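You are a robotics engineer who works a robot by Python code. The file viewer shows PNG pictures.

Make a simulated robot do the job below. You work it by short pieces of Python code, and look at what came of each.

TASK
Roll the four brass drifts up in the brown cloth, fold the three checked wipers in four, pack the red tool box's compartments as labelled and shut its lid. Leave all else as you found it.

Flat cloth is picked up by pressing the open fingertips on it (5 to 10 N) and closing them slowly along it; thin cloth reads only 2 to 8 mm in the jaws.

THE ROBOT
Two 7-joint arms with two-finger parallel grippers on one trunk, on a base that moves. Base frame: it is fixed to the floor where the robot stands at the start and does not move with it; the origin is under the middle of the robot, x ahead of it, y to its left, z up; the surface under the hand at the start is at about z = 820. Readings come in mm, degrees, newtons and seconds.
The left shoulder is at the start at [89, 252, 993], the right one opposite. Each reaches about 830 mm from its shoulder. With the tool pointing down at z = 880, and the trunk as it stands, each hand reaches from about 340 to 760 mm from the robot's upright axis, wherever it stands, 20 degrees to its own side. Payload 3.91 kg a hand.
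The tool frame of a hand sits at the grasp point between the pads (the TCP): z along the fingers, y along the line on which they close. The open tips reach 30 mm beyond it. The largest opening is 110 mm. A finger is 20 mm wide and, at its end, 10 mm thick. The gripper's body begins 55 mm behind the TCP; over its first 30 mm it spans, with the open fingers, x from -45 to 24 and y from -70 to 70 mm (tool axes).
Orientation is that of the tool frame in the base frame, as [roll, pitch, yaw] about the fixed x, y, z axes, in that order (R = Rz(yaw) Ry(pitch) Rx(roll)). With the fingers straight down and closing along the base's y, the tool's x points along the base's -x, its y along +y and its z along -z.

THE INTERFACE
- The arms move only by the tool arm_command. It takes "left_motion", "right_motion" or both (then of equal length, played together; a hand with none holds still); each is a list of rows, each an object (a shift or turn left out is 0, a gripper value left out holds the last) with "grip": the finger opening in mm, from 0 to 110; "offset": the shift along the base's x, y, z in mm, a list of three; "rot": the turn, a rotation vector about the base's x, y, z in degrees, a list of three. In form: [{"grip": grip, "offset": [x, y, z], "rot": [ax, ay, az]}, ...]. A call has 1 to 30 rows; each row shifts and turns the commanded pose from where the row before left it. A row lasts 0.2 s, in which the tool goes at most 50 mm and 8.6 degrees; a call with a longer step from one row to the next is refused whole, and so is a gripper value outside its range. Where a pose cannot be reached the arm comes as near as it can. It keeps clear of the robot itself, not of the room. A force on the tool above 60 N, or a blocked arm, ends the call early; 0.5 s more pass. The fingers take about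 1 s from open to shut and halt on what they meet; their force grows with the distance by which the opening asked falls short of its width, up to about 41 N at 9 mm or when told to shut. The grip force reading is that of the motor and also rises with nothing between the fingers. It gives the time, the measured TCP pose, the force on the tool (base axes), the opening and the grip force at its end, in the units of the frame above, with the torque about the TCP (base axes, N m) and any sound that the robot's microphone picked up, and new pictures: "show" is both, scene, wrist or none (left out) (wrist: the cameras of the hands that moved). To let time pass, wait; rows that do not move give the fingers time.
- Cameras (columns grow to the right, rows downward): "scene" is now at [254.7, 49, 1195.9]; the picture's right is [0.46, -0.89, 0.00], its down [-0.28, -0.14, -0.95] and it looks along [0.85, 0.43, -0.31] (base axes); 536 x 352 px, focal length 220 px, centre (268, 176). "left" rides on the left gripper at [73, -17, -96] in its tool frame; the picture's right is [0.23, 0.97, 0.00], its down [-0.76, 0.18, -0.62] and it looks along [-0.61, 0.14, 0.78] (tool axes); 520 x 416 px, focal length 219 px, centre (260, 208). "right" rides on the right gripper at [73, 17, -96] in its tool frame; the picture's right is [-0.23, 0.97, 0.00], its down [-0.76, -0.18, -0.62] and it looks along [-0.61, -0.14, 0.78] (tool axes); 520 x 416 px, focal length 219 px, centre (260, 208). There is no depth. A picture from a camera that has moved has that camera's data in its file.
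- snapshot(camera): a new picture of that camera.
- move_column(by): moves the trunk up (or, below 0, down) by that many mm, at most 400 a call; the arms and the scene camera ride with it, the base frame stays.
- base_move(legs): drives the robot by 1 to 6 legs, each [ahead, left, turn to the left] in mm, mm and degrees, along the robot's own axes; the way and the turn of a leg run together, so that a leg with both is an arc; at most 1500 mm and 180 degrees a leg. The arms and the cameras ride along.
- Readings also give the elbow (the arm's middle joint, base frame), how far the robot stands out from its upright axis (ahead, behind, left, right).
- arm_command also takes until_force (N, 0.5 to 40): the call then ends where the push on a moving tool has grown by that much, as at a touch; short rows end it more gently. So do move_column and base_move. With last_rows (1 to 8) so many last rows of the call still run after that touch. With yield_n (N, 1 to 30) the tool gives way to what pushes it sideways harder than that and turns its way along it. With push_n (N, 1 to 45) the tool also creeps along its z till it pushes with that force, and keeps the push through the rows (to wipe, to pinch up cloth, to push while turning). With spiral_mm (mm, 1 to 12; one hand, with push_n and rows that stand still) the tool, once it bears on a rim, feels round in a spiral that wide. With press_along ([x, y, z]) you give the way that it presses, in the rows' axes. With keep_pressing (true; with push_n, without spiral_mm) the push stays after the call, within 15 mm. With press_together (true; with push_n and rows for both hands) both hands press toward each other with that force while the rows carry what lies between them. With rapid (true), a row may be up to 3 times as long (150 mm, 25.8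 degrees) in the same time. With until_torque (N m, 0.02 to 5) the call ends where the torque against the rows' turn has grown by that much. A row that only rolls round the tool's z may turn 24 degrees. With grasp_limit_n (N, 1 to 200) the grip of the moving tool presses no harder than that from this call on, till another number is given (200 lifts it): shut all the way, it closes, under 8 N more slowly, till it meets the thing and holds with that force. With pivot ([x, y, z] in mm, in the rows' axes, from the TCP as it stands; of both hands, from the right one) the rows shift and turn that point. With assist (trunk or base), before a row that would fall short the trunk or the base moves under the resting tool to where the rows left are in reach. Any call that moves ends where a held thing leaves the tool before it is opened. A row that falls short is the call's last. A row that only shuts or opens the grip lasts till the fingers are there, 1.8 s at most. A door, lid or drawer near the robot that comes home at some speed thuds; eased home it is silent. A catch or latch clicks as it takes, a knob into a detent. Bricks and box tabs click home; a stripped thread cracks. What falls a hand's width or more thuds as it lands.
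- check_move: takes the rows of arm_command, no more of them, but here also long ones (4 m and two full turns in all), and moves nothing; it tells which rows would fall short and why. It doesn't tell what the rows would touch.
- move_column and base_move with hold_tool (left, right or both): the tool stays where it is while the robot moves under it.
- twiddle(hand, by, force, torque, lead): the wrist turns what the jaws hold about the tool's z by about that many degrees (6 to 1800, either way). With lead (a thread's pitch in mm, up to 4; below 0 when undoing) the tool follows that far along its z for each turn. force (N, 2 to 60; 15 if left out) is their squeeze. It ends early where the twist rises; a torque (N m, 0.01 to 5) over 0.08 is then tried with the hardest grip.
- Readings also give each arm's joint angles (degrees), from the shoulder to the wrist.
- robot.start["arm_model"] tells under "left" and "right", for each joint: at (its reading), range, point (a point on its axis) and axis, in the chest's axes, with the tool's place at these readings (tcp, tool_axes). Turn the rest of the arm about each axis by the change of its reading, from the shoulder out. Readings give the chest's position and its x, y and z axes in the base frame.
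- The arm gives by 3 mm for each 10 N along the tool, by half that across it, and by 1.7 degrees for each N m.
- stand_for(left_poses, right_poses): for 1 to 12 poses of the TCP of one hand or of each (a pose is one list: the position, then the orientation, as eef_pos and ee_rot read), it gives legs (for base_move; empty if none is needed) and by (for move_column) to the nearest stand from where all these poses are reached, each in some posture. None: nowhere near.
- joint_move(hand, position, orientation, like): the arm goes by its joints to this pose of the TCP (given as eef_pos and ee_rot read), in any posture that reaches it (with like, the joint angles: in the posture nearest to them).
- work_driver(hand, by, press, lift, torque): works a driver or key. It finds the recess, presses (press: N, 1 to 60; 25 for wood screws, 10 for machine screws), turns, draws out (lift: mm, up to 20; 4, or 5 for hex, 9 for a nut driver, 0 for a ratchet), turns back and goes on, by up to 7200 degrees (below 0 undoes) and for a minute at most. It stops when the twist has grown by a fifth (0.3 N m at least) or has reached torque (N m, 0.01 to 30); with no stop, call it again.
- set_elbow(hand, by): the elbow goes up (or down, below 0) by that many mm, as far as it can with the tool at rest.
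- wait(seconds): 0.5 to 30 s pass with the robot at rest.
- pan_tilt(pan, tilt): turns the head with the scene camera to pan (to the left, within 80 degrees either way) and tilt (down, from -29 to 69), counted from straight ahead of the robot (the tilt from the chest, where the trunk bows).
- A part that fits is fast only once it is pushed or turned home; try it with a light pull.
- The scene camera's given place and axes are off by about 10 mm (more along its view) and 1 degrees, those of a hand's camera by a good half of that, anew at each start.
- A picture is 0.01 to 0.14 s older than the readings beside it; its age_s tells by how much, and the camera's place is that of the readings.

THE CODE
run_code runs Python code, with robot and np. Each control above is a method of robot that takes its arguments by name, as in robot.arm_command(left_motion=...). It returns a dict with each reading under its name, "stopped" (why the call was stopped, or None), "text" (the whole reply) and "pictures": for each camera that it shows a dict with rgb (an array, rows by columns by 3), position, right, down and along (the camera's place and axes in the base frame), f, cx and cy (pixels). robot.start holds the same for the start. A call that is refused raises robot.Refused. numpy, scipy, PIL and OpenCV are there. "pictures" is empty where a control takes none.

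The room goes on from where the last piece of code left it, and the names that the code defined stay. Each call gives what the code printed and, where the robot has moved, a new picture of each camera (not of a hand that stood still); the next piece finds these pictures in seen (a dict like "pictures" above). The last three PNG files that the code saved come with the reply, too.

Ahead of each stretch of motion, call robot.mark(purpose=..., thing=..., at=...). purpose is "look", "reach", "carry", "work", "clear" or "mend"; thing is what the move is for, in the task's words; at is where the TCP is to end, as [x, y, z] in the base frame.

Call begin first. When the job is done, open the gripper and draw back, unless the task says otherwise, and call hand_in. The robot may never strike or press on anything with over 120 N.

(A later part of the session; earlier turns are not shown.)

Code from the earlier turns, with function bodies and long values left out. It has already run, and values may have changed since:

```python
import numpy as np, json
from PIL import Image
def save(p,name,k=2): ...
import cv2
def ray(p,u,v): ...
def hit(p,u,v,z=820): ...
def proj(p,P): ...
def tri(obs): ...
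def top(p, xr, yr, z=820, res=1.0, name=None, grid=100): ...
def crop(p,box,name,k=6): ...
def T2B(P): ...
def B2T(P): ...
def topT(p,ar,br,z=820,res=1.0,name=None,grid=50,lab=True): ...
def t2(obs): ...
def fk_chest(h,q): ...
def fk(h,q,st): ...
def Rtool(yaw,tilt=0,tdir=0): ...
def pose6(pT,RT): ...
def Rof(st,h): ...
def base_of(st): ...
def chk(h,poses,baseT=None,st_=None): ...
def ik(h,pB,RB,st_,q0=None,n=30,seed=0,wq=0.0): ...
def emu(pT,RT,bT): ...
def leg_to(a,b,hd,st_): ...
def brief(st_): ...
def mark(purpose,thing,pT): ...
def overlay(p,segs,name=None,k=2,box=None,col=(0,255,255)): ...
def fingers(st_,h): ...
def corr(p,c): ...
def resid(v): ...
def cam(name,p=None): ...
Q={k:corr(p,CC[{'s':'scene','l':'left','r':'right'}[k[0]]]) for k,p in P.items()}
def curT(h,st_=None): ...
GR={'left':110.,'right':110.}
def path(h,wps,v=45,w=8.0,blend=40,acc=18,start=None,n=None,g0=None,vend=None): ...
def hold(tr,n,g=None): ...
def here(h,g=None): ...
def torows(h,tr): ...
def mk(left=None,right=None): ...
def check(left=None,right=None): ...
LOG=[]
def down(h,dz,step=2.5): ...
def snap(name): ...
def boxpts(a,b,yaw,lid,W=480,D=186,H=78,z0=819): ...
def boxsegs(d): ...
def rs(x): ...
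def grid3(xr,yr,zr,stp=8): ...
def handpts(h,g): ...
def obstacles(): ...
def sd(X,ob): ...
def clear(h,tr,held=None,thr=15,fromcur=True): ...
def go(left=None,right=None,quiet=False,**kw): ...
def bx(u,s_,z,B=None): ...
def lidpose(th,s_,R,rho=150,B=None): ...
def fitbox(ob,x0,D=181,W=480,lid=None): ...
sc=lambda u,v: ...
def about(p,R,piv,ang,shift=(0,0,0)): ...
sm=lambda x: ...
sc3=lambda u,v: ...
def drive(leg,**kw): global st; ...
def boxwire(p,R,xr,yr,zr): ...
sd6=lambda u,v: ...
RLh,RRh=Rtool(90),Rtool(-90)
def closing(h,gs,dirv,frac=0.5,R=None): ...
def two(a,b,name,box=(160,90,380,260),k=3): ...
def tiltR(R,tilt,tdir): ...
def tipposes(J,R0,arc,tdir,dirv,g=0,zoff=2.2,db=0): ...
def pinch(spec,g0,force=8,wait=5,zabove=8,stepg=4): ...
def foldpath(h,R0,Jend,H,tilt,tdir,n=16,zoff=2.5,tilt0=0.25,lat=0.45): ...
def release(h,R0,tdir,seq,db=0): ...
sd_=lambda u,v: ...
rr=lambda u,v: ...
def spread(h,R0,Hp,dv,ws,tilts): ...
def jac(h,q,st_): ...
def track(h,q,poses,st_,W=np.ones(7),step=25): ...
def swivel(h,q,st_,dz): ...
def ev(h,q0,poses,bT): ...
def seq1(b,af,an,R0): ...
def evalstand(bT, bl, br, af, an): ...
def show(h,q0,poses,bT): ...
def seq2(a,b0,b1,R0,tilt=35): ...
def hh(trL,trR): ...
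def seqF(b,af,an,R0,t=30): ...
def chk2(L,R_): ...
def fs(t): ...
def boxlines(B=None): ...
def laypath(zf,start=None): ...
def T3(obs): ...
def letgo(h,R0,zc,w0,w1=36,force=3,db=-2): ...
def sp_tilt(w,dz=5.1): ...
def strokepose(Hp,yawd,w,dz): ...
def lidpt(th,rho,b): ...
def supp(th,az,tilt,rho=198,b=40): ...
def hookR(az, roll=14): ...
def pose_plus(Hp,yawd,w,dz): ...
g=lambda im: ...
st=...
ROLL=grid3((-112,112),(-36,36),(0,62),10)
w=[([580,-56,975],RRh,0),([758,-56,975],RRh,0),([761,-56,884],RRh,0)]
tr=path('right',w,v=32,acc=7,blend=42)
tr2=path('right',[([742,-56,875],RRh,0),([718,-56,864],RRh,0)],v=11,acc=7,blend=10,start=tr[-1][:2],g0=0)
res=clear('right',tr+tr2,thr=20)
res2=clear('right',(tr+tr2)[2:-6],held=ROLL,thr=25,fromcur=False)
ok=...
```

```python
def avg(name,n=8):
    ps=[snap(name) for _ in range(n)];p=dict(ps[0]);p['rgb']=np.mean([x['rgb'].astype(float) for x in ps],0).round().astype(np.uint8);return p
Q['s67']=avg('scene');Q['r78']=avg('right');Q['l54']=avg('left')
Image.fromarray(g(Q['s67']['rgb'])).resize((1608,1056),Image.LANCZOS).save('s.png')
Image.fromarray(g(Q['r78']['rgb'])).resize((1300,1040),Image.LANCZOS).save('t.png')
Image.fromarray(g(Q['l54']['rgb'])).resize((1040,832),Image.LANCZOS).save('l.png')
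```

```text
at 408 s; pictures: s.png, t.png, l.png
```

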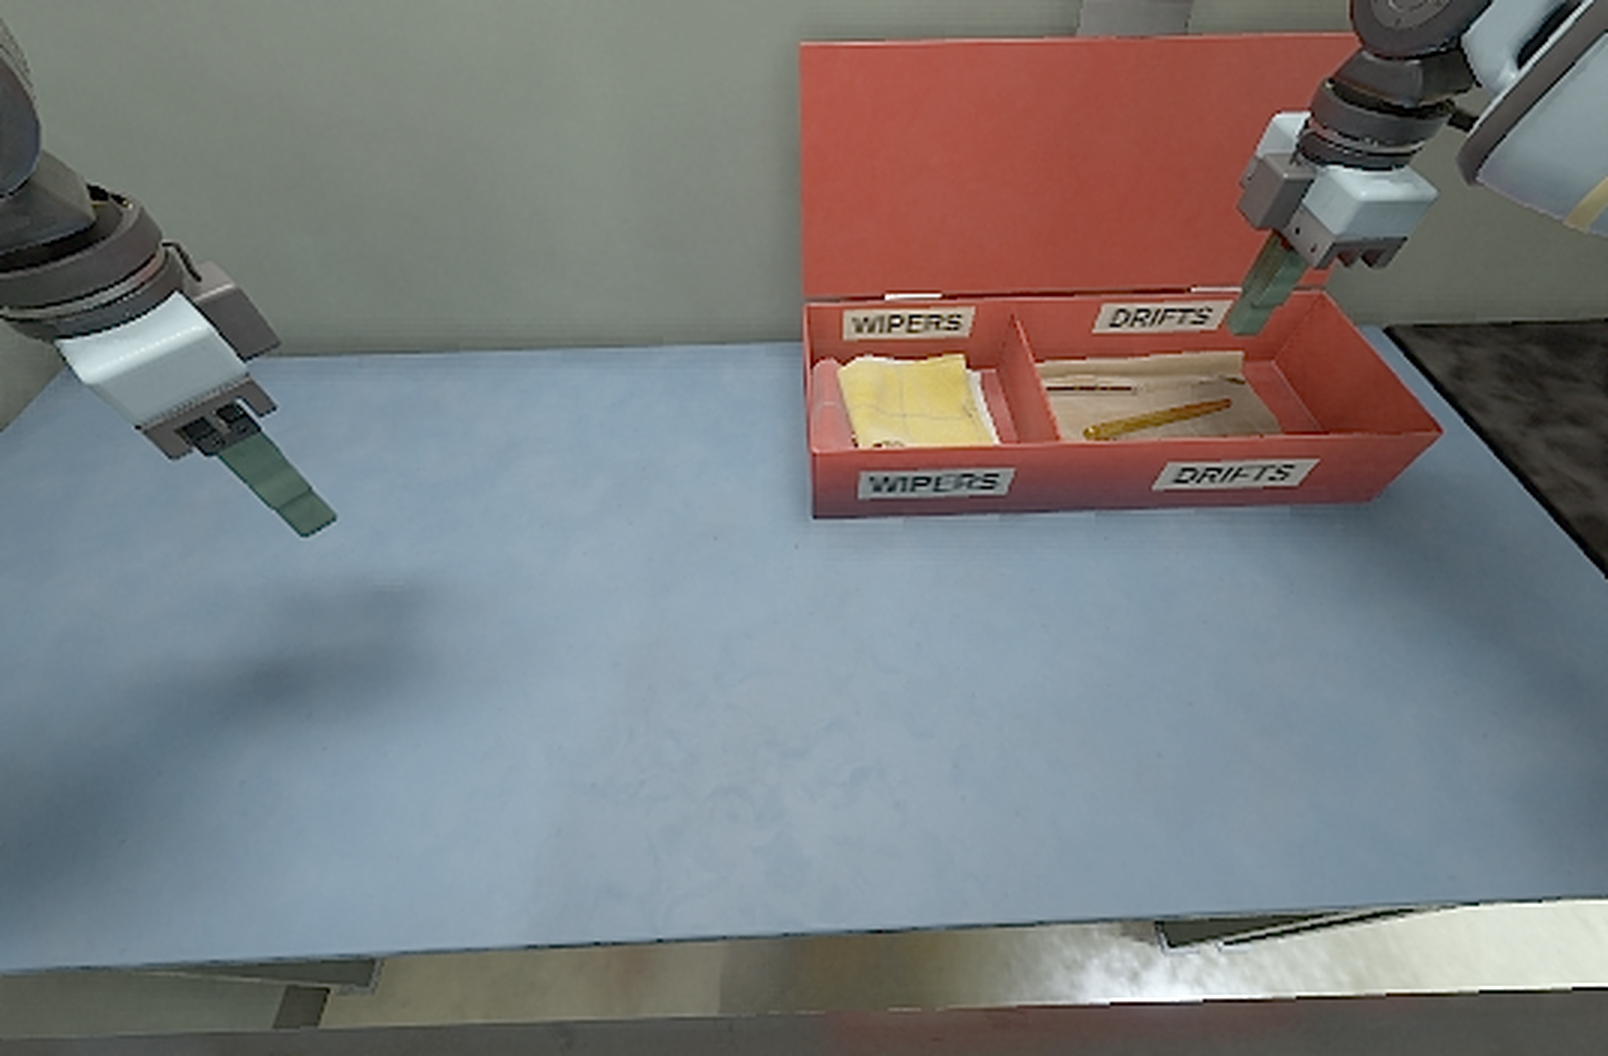

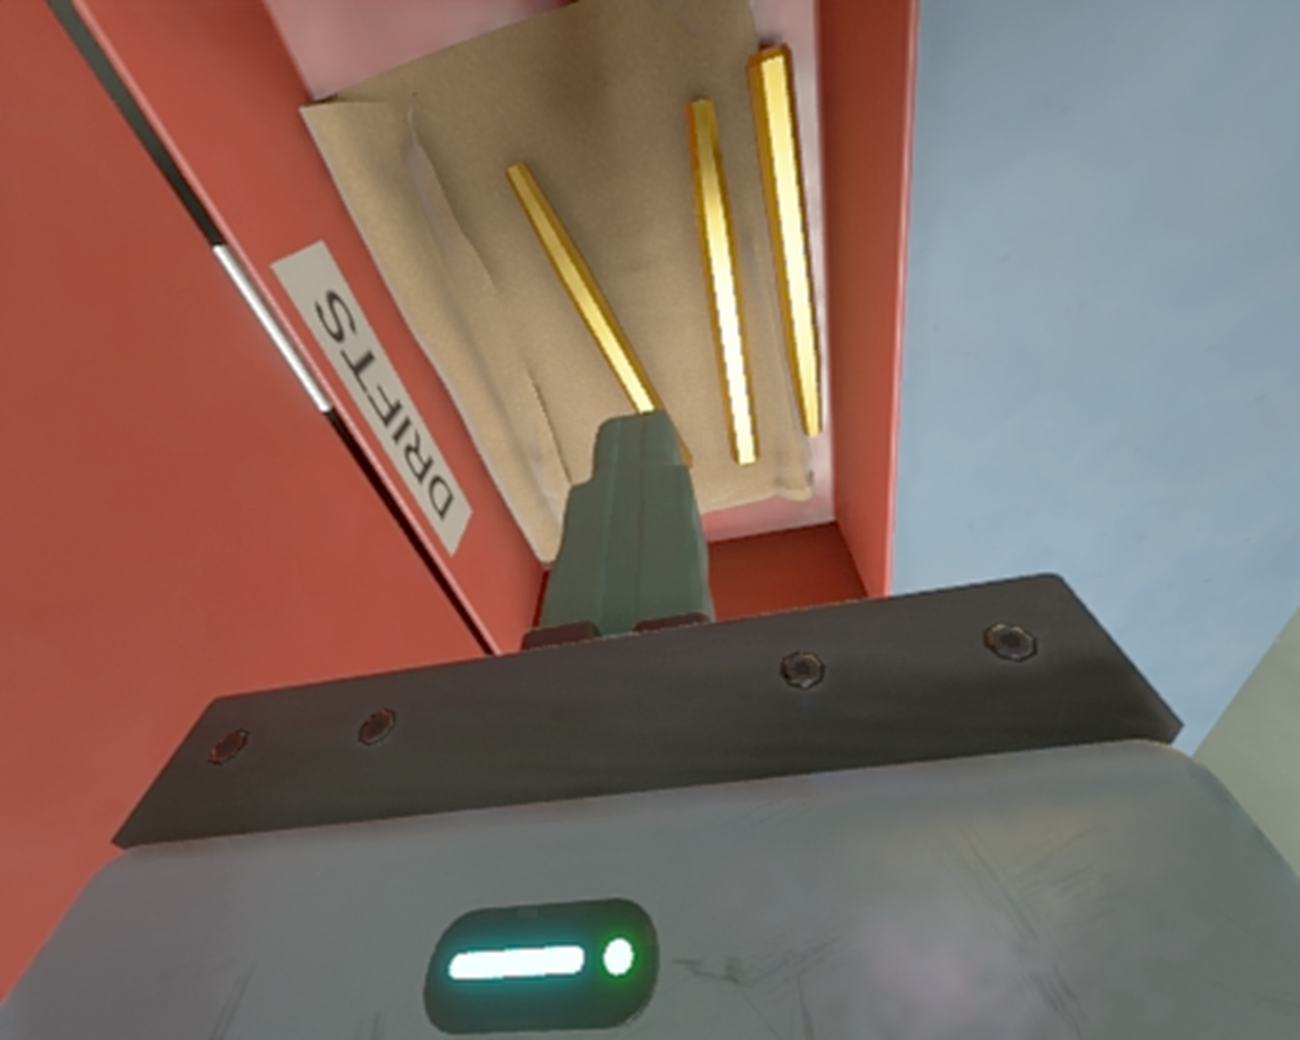

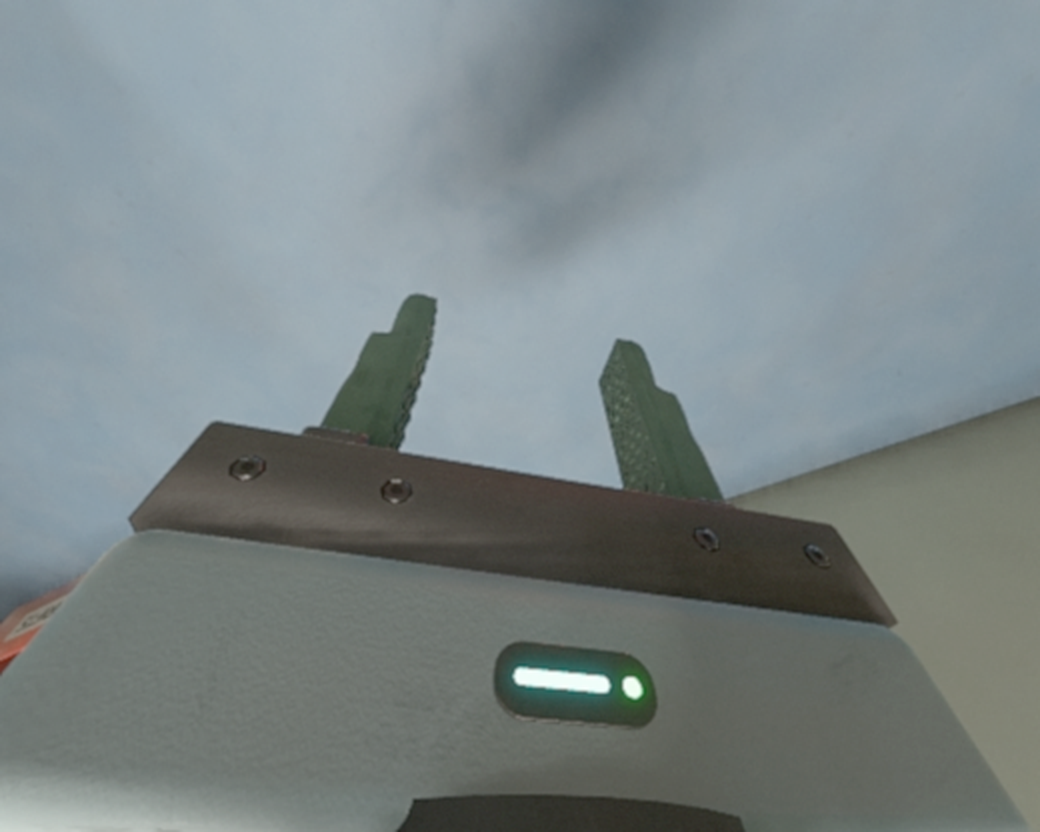

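```python
for i,s_ in enumerate(LOG[:50]):
    print(i,s_['time_s'],'L',np.round(B2T(s_['left_eef_pos'])),s_['left_grip_width'],'R',np.round(B2T(s_['right_eef_pos'])),s_['right_grip_width'],np.round(B2T(s_['robot x, y, heading'][:2]+[0])[:2]))
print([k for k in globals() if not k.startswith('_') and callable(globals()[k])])
ims=[cv2.resize(Q[k]['rgb'],(536,352)) for k in ['s13','s14','s15','s16','s17','s18']]
Image.fromarray(np.vstack([np.hstack(ims[:3]),np.hstack(ims[3:])])).save('s.png')
ims=[Q[k]['rgb'] for k in ['l11','l12','l13','l14','l15','l16']]
Image.fromarray(np.vstack([np.hstack(ims[:3]),np.hstack(ims[3:])])).save('l.png')
ims=[Q[k]['rgb'] for k in ['r13','r14','r15','r16','r17','r18']]
Image.fromarray(np.vstack([np.hstack(ims[:3]),np.hstack(ims[3:])])).save('r.png')
```

```text
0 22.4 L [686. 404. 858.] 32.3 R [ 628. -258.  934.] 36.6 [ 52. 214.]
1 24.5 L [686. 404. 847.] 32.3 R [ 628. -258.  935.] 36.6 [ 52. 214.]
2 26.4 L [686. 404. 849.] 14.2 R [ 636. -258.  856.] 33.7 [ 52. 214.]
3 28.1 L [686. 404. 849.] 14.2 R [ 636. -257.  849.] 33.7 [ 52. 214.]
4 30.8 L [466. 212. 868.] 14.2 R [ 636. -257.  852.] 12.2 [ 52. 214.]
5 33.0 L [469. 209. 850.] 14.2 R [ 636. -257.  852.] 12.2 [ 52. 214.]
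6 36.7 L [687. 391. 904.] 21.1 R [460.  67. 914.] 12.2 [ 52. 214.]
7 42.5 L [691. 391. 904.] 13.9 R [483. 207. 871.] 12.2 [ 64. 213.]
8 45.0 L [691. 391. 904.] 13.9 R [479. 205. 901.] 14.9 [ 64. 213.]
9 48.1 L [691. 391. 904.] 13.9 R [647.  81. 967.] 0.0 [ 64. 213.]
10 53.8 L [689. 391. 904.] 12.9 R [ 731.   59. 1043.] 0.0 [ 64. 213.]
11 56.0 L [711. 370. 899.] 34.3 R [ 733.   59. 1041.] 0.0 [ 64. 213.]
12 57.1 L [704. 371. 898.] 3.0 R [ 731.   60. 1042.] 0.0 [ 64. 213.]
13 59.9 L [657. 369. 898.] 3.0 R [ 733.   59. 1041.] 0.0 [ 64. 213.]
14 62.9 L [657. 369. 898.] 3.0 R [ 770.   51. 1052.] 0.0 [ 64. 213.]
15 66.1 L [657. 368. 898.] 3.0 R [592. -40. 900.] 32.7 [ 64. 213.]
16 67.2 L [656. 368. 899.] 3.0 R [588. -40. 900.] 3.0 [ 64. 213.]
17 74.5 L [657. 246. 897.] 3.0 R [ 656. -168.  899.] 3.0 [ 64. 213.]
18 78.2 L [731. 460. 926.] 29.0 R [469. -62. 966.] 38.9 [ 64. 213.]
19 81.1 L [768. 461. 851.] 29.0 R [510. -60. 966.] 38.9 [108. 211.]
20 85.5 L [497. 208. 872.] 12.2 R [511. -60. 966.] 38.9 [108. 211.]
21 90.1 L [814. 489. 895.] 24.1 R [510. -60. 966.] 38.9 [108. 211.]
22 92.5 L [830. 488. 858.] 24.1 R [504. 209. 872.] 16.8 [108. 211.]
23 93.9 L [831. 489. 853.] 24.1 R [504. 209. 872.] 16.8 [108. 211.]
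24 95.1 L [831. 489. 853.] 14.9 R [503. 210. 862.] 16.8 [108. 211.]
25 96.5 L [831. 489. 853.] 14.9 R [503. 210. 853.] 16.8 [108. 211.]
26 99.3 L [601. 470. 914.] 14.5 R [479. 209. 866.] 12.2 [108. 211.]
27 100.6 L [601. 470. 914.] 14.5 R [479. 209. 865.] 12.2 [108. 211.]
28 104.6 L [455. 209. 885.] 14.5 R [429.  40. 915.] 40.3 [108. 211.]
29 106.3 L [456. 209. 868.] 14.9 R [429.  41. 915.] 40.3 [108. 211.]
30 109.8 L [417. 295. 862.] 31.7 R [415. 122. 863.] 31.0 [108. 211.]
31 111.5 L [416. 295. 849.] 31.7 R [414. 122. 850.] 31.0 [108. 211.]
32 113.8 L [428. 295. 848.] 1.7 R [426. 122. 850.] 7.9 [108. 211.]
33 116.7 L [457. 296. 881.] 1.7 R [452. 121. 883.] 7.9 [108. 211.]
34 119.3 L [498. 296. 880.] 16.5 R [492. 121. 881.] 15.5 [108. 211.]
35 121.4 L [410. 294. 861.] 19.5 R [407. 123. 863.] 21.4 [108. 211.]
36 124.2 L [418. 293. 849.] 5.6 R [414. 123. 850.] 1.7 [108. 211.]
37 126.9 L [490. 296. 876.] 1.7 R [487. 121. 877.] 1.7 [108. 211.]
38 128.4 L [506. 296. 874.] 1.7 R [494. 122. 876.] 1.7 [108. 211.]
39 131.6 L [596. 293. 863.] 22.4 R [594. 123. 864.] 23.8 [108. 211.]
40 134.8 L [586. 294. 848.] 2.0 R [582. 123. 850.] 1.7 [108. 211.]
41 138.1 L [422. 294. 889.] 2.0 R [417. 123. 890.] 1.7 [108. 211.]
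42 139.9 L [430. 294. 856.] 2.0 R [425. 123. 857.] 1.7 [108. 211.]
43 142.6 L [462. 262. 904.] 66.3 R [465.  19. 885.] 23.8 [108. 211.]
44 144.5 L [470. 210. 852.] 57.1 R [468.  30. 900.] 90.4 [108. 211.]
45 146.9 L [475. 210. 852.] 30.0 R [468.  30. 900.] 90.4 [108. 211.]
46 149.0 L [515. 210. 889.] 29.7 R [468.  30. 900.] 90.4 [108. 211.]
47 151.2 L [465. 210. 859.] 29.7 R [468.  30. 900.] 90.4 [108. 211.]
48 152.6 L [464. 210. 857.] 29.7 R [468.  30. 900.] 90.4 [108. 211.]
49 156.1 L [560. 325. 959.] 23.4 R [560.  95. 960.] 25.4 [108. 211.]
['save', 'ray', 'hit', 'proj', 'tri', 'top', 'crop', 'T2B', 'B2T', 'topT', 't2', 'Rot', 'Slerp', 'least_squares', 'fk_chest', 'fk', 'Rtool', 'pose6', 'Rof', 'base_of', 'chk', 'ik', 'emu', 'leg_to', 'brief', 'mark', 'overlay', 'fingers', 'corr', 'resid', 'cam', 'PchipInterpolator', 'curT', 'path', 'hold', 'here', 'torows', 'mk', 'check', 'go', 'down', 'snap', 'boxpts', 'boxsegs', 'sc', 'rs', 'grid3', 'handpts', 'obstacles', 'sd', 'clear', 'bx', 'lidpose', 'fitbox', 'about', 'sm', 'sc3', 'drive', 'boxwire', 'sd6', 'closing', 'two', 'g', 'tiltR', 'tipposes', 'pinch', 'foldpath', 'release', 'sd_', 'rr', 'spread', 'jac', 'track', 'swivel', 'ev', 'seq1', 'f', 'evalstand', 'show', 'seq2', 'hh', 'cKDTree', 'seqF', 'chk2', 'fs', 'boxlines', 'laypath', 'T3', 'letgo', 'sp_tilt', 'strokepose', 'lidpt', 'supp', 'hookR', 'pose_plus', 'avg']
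at 408 s; pictures: s.png, l.png, r.png
```

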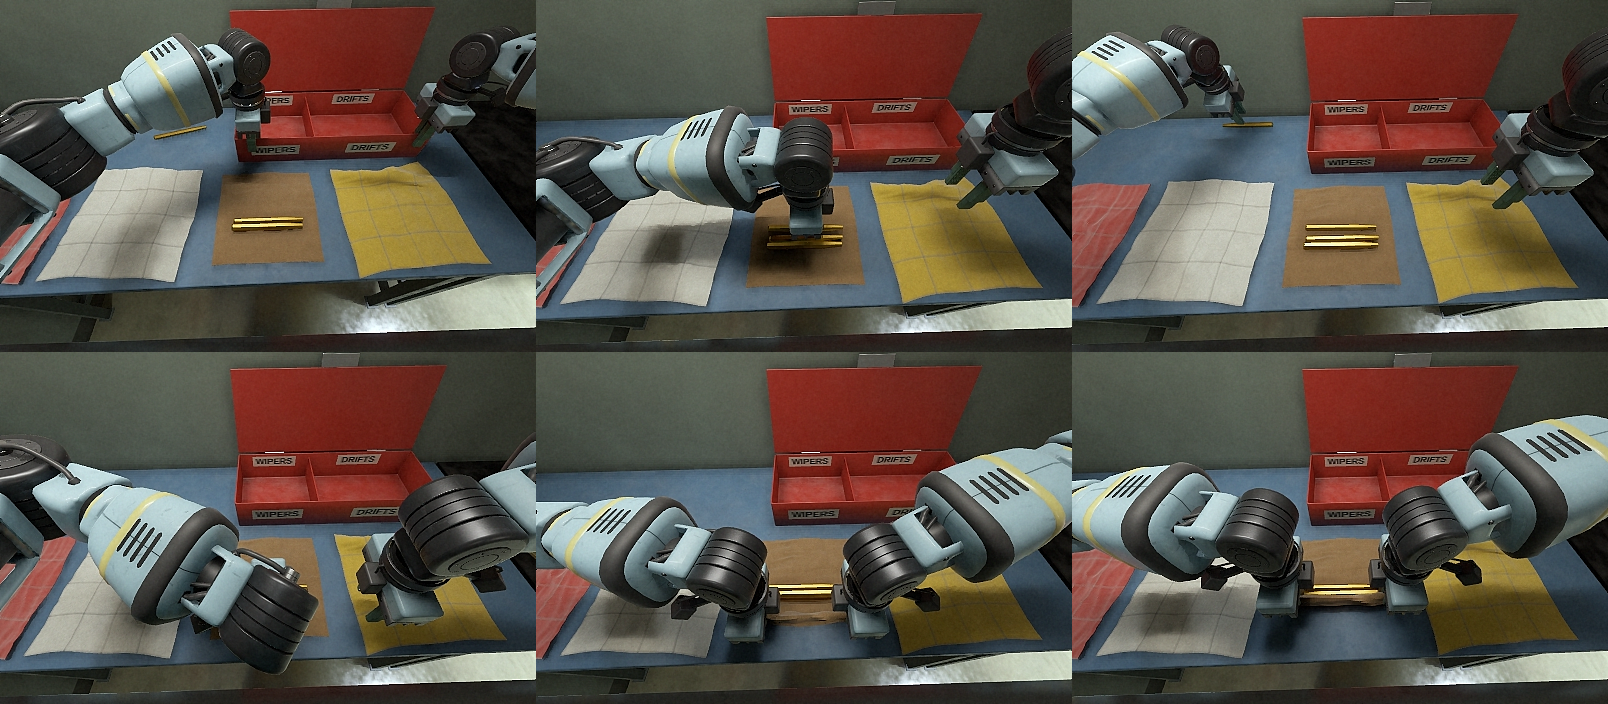

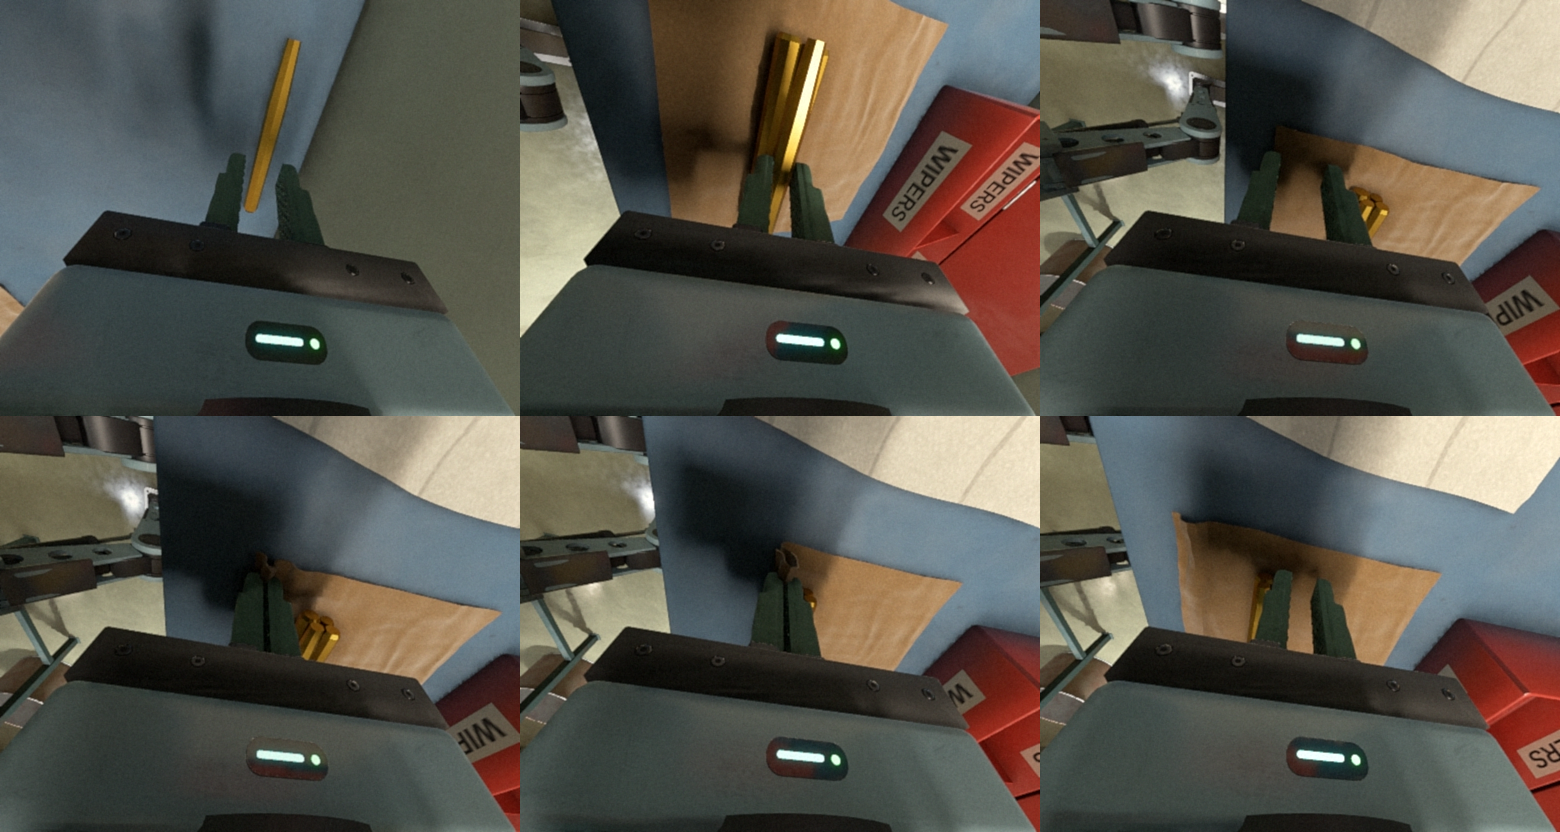

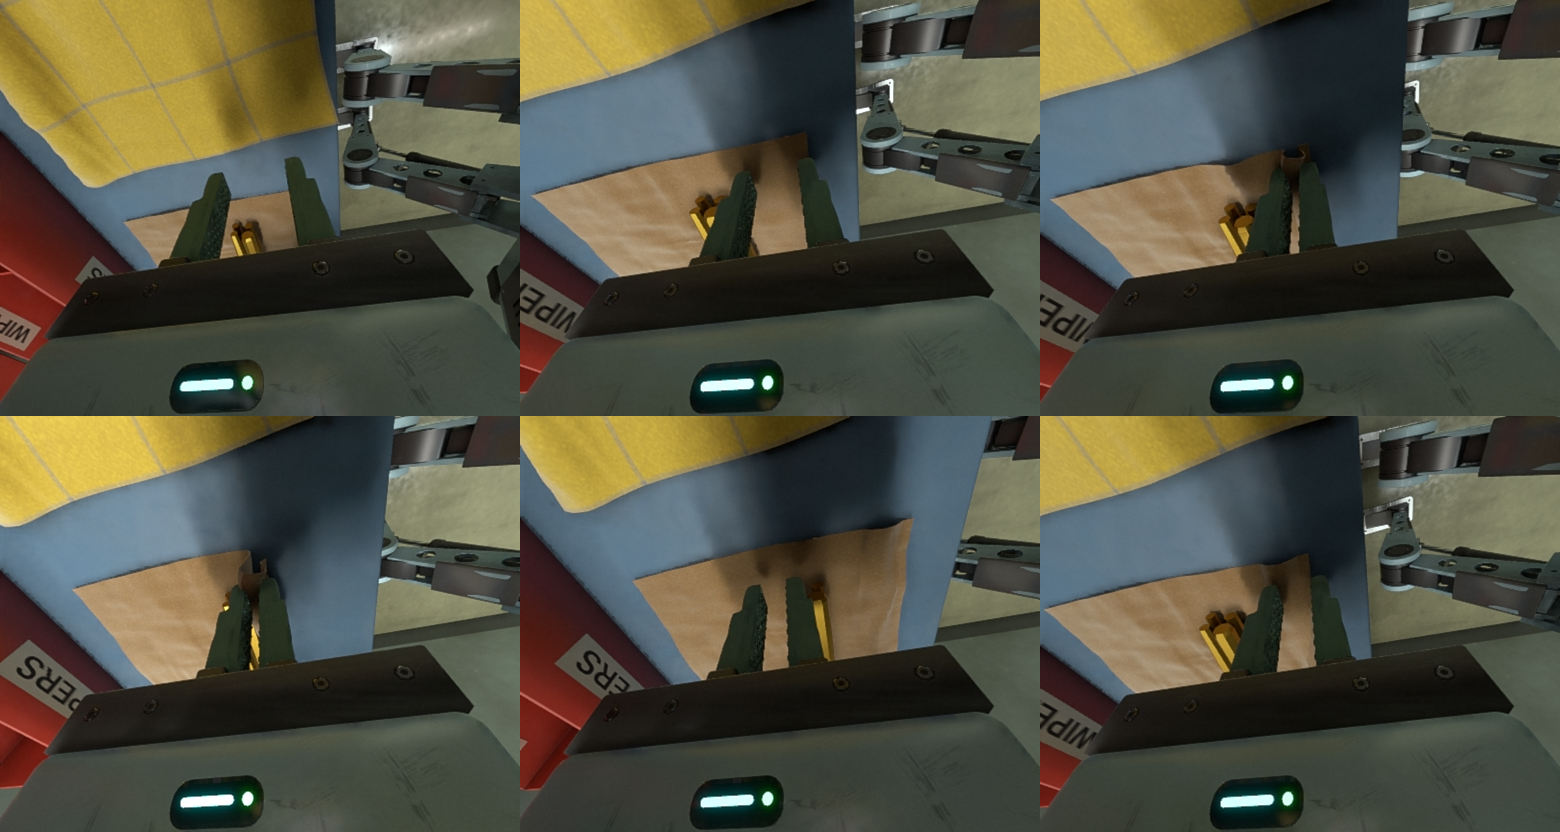

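```python
GR['right']=0.
def ends(p,e1,e2,z): 
    A=B2T(hit(p,*e1,z));B=B2T(hit(p,*e2,z));d=B-A;return (A+B)/2,np.degrees(np.arctan2(d[1],d[0]))%360,np.linalg.norm(d)
pr=Q['r78']
print(ends(pr,(100+790/4,742/4),(100+720/4,158/4),832),ends(pr,(100+902/4,697/4),(100+832/4,85/4),832))
R3=Rtool(284)
tr=path('right',[([753,-40,925],R3,30),([753,-38,885],R3,30)],v=35,acc=12)
clear('right',tr,thr=20)
if check(right=tr):
    mark('mend','brass drift',[753,-38,855])
    go(right=tr)
    Q['r79']=snap('right');topT(Q['r79'],(650,850),(-170,80),z=830,res=0.25,grid=10,name='u.png');crop(g(Q['r79']['rgb']) if False else Q['r79'],(0,0,420,260),'t.png',3)
```

```text
(array([702.5, -44.7, 832. ]), np.float64(268.7046110549219), np.float64(150.64191193672877)) (array([672.6, -52.3, 832. ]), np.float64(272.9618335496035), np.float64(148.67921789273223))
right clearance: {}
rows 6 every row is in reach
t=409.1 stopped=None
left: T=[578.  597.4 989.4] x=[-0.73, 0.68, 0.0] z=[-0.0, -0.0, -1.0] F=[-0.4  0.8  0.3] M=[-0.08, -0.08, 0.01] w=61.4 gf=0.2 q=[131.1, 59.9, -93.5, 112.0, 98.6, -94.5, 9.3] elb=[ 369.1  821.9 1151.9]
right: T=[753.4 -38.3 885. ] x=[0.24, -0.97, 0.0] z=[-0.0, -0.0, -1.0] F=[ 0.3 -0.  -0.1] M=[0.0, 0.05, 0.01] w=29.7 gf=0.1 q=[111.4, 36.5, -82.4, 59.9, 83.3, -89.9, -81.1] elb=[ 459.  -129.1 1080.1]
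baseT=[106.4 301.1] hd=-0.2 chestz=1122.4
right joints allow a turn about the tool's z of: [250.0, -90.0]
stops so far: 2, the hardest at 76 N
at 409 s; pictures: scene, right, u.png, t.png
```

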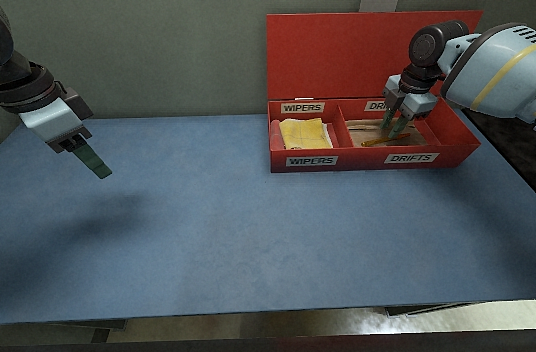

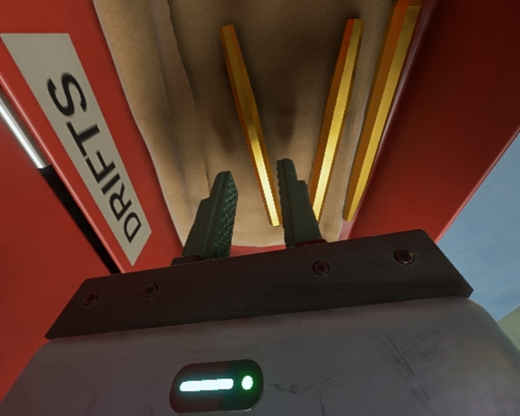

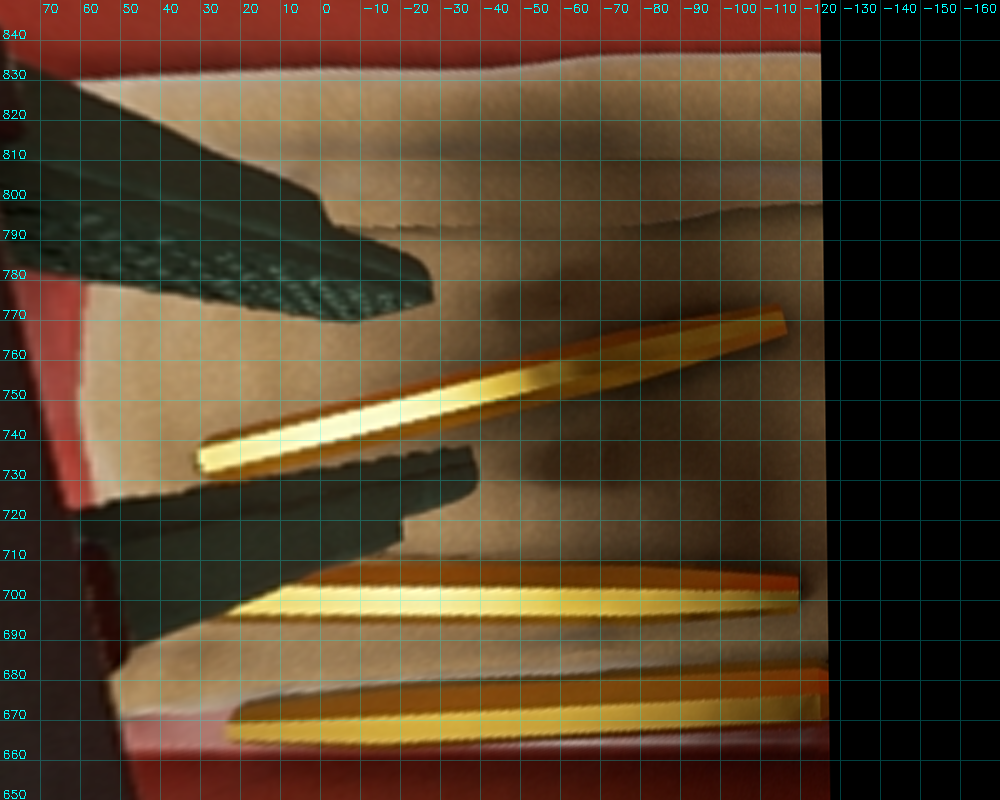

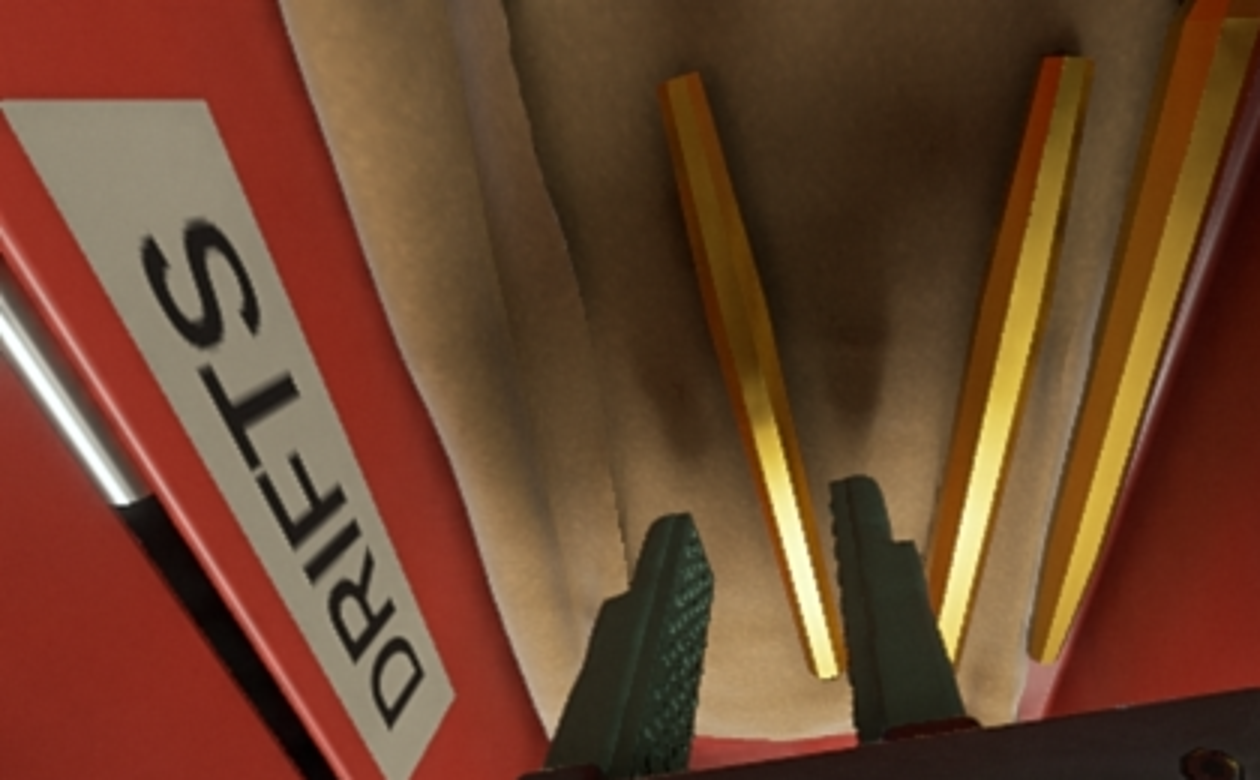

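```python
RODP=grid3((-80,80),(-9,9),(17,34),8)
def pick(h,q,R,gopen,v=18):
    tr=path(h,[(q,R,gopen)],v=v,acc=9);tr+=[(np.array(q,float),R,0)]*3
    return tr
def gate(res,lim=5,skip=('table',)):
    m=min(v[0] for (k,n),v in res.items() if n not in skip)
    if m<lim: raise RuntimeError(f'clearance {m}')
q=np.array([752,-40,855.5])
tr=pick('right',q,R3,30);gate(clear('right',tr,thr=12))
go(right=tr,grasp_limit_n=200)
w_=st['right_grip_width']
assert 9<w_<18
P3=np.array([565,170,852.])
tr=path('right',[(q+[0,0,105],R3,0),([590,40,962],RRh,0),(P3+[0,0,60],RRh,0),(P3+[0,0,8],RRh,0)],v=45,acc=12,blend=40)
gate(clear('right',tr,held=RODP,thr=15))
if check(right=tr):
    mark('mend','brass drift',P3)
    go(right=tr,quiet=True)
    go(right=down('right',10,2.5),until_force=4)
```

```text
right clearance: {'fing-table': (7.5, 4)}
t=411.1 stopped=None
left: T=[578.  597.4 989.4] x=[-0.73, 0.68, 0.0] z=[-0.0, -0.0, -1.0] F=[-0.6  1.1  0.4] M=[-0.11, -0.12, 0.01] w=61.4 gf=0.1 q=[131.1, 59.9, -93.5, 112.0, 98.6, -94.5, 9.3] elb=[ 369.1  821.9 1151.9]
right: T=[752.3 -39.5 854.7] x=[0.24, -0.97, 0.0] z=[0.01, -0.0, -1.0] F=[-0.1 -0.3  0. ] M=[0.01, 0.05, 0.02] w=12.2 gf=41.0 q=[109.5, 36.8, -84.8, 59.9, 83.6, -85.7, -81.1] elb=[ 457.1 -130.4 1069. ]
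baseT=[106.4 301.1] hd=-0.2 chestz=1122.3
right joints allow a turn about the tool's z of: [250.0, -90.0]
stops so far: 2, the hardest at 76 N
right clearance: {'fing-table': (12.0, 15), 'held-table': (8.0, 15)}
rows 15 every row is in reach
t=416.2 stopped=None
left: T=[578.1 597.4 989.4] x=[-0.73, 0.68, 0.0] z=[-0.0, -0.0, -1.0] F=[-0.6  0.5  0.1] M=[-0.05, -0.09, 0.01] w=61.4 gf=0.0 q=[131.1, 59.9, -93.5, 112.0, 98.6, -94.5, 9.3] elb=[ 369.1  821.9 1151.9]
right: T=[565.1 169.3 851. ] x=[0.01, -1.0, 0.0] z=[-0.0, -0.0, -1.0] F=[-0.  -0.1 -1.6] M=[0.03, 0.01, 0.01] w=12.2 gf=40.5 q=[106.6, 34.8, -87.8, 110.6, 79.1, -89.0, -14.8] elb=[ 460.  -120.6 1051.9]
baseT=[106.4 301.1] hd=-0.2 chestz=1122.5
right joints allow a turn about the tool's z of: [190.0, -150.0]
stops so far: 2, the hardest at 76 N
at 416 s; pictures: scene, right
```

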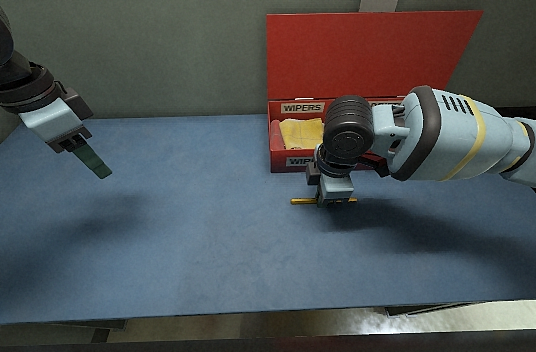

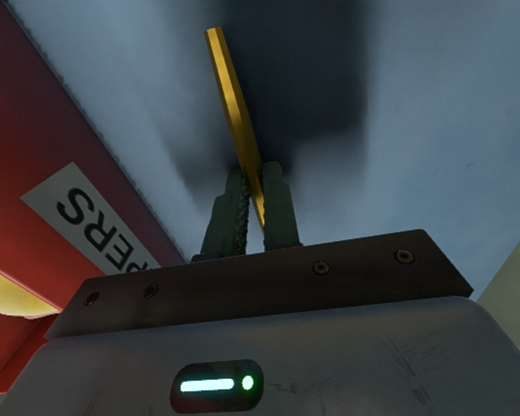

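```python
p,_=curT('right')
tr=[(p-[0,0,1.2],RRh,0),(p-[0,0,1.2],RRh,18),(p,RRh,24)]
R2=Rtool(269)
tr+=path('right',[(p+[0,0,80],RRh,24),([690,-30,955],R2,24),([704,-41,930],R2,24),([704,-41,880],R2,24)],v=45,acc=14,start=(p,RRh),g0=24,blend=35)
gate(clear('right',tr,thr=15))
if check(right=tr):
    mark('mend','brass drift',[704,-41,855])
    go(right=tr,quiet=True)
    Q['r80']=snap('right');topT(Q['r80'],(650,760),(-140,60),z=830,res=0.2,grid=10,name='u.png');print(curT('right')[0],st['right_grip_width'])
```

```text
right clearance: {'fing-table': (1.8, 2)}
rows 15 every row is in reach
[703.5 -40.4 880.8] 24.1
at 420 s; pictures: scene, right, u.png
```

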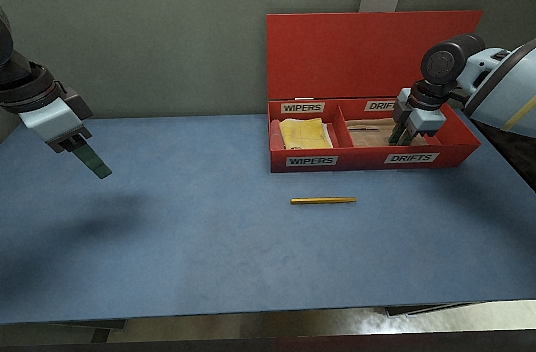

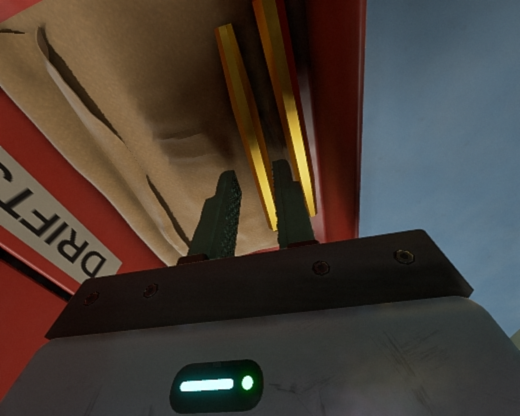

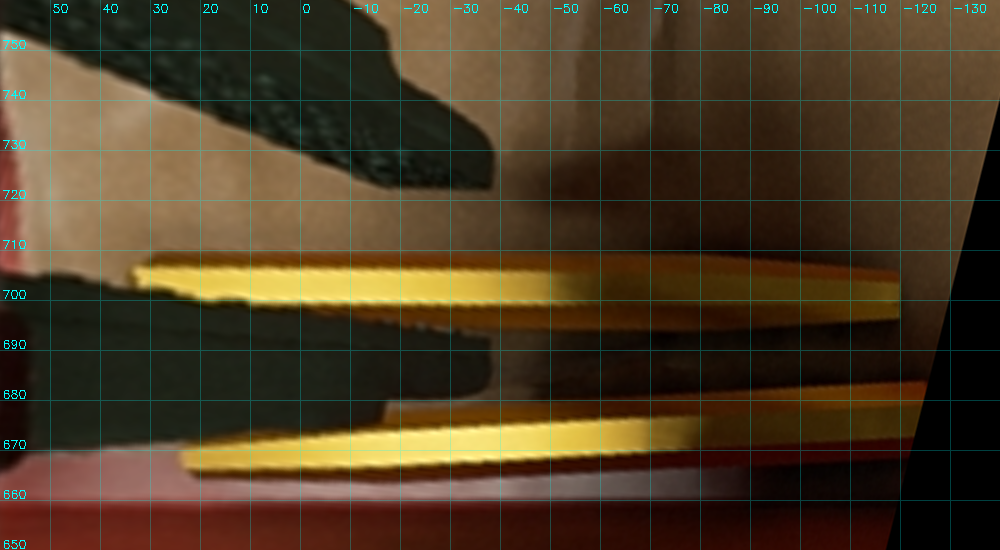

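```python
q=np.array([703,-40,856.5])
tr=pick('right',q,R2,24,v=14);tr[-3:]=[(q+[-1.5,0,0],R2,0)]*3
go(right=tr,quiet=True);w_=st['right_grip_width'];print(w_,B2T(st['right_force']),curT('right')[0])
assert 9<w_<18
P2=np.array([528,170,851.5]);zq=curT('right')[0][2]
tr=path('right',[(q+[0,0,105],R2,0),([560,50,962],RRh,0),(P2+[0,0,60],RRh,0),(P2+[0,0,8],RRh,0)],v=45,acc=12,blend=40)
gate(clear('right',tr,held=RODP,thr=12))
if check(right=tr):
    mark('mend','brass drift',P2)
    go(right=tr,quiet=True)
    p,_=curT('right');go(right=down('right',p[2]-(zq-5.5),2.5),until_force=3)
```

```text
14.2 [ 1.  -0.1  0.1] [701.7 -39.9 856.1]
right clearance: {'fing-table': (11.5, 14), 'held-table': (7.5, 14)}
rows 14 every row is in reach
t=426.2 stopped=stopped in row 4 (right hand): the force on the tool changed by as much as was asked; the commanded pose now lies on the row's line, as far along as the tool got
left: T=[578.1 597.4 989.4] x=[-0.73, 0.68, 0.0] z=[-0.0, -0.0, -1.0] F=[-0.4  0.8  0.2] M=[-0.08, -0.09, 0.0] w=61.4 gf=0.1 q=[131.2, 59.9, -93.4, 112.0, 98.7, -94.6, 9.3] elb=[ 369.1  821.8 1151. ]
right: T=[528.  170.2 852.7] x=[0.0, -1.0, -0.0] z=[0.0, 0.0, -1.0] F=[ 0.2 -0.1 -1.8] M=[0.02, 0.04, 0.01] w=14.2 gf=40.6 q=[106.9, 36.7, -89.0, 118.7, 78.6, -89.1, -8.2] elb=[ 455.4 -129.7 1053. ]
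baseT=[106.4 301.1] hd=-0.2 chestz=1121.4
right joints allow a turn about the tool's z of: [190.0, -160.0]
stops so far: 2, the hardest at 76 N
stopped in row 4 (right hand): the force on the tool changed by as much as was asked; the commanded pose now lies on the row's line, as far along as the tool got
at 426 s; pictures: scene, right
```

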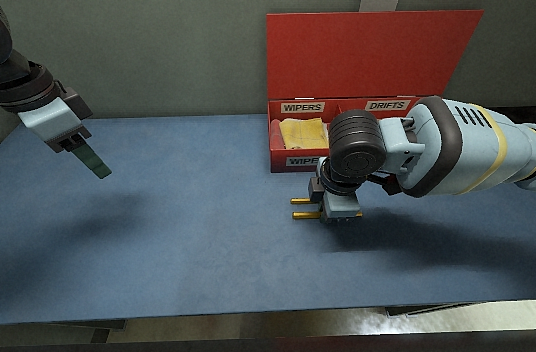

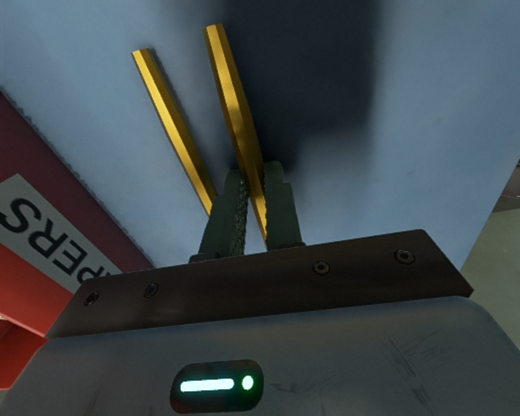

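```python
p,_=curT('right')
tr=[(p-[0,0,1],RRh,0),(p-[0,0,1],RRh,20),(p,RRh,26)]
tr+=path('right',[(p+[0,0,85],RRh,26),([690,272,965],RRh,26)],v=45,acc=14,start=(p,RRh),g0=26,blend=40)
gate(clear('right',tr,thr=15))
if check(right=tr):
    mark('mend','brown cloth',[697,-45,870])
    go(right=tr,quiet=True)
    drive(leg_to(108,-15,0,st))
    Q['r81']=snap('right');Q['s68']=snap('scene');topT(Q['r81'],(630,870),(-220,110),z=824,res=0.3,grid=20,name='u.png');crop(Q['s68'],(200,70,400,200),'s.png',6)
```

```text
right clearance: {'fing-table': (3.7, 1)}
rows 13 every row is in reach
t=432.6 stopped=None
left: T=[578.2 280.  989.7] x=[-0.73, 0.68, 0.0] z=[-0.0, -0.0, -1.0] F=[-0.9  0.4  0. ] M=[-0.03, -0.14, 0.0] w=61.4 gf=0.2 q=[131.2, 59.9, -93.4, 112.0, 98.7, -94.6, 9.3] elb=[ 369.1  504.7 1151.8]
right: T=[690.5 -45.8 964.5] x=[0.0, -1.0, -0.0] z=[0.0, 0.0, -1.0] F=[ 0.  -0.2  0. ] M=[0.03, 0.02, 0.01] w=26.1 gf=0.0 q=[119.0, 8.8, -82.3, 69.0, 87.3, -97.2, -30.2] elb=[ 511.4 -293.9 1116.8]
baseT=[109.2 -17.4] hd=0.0 chestz=1121.7
stops so far: 2, the hardest at 76 N
at 433 s; pictures: scene, right, left, u.png, s.png
```

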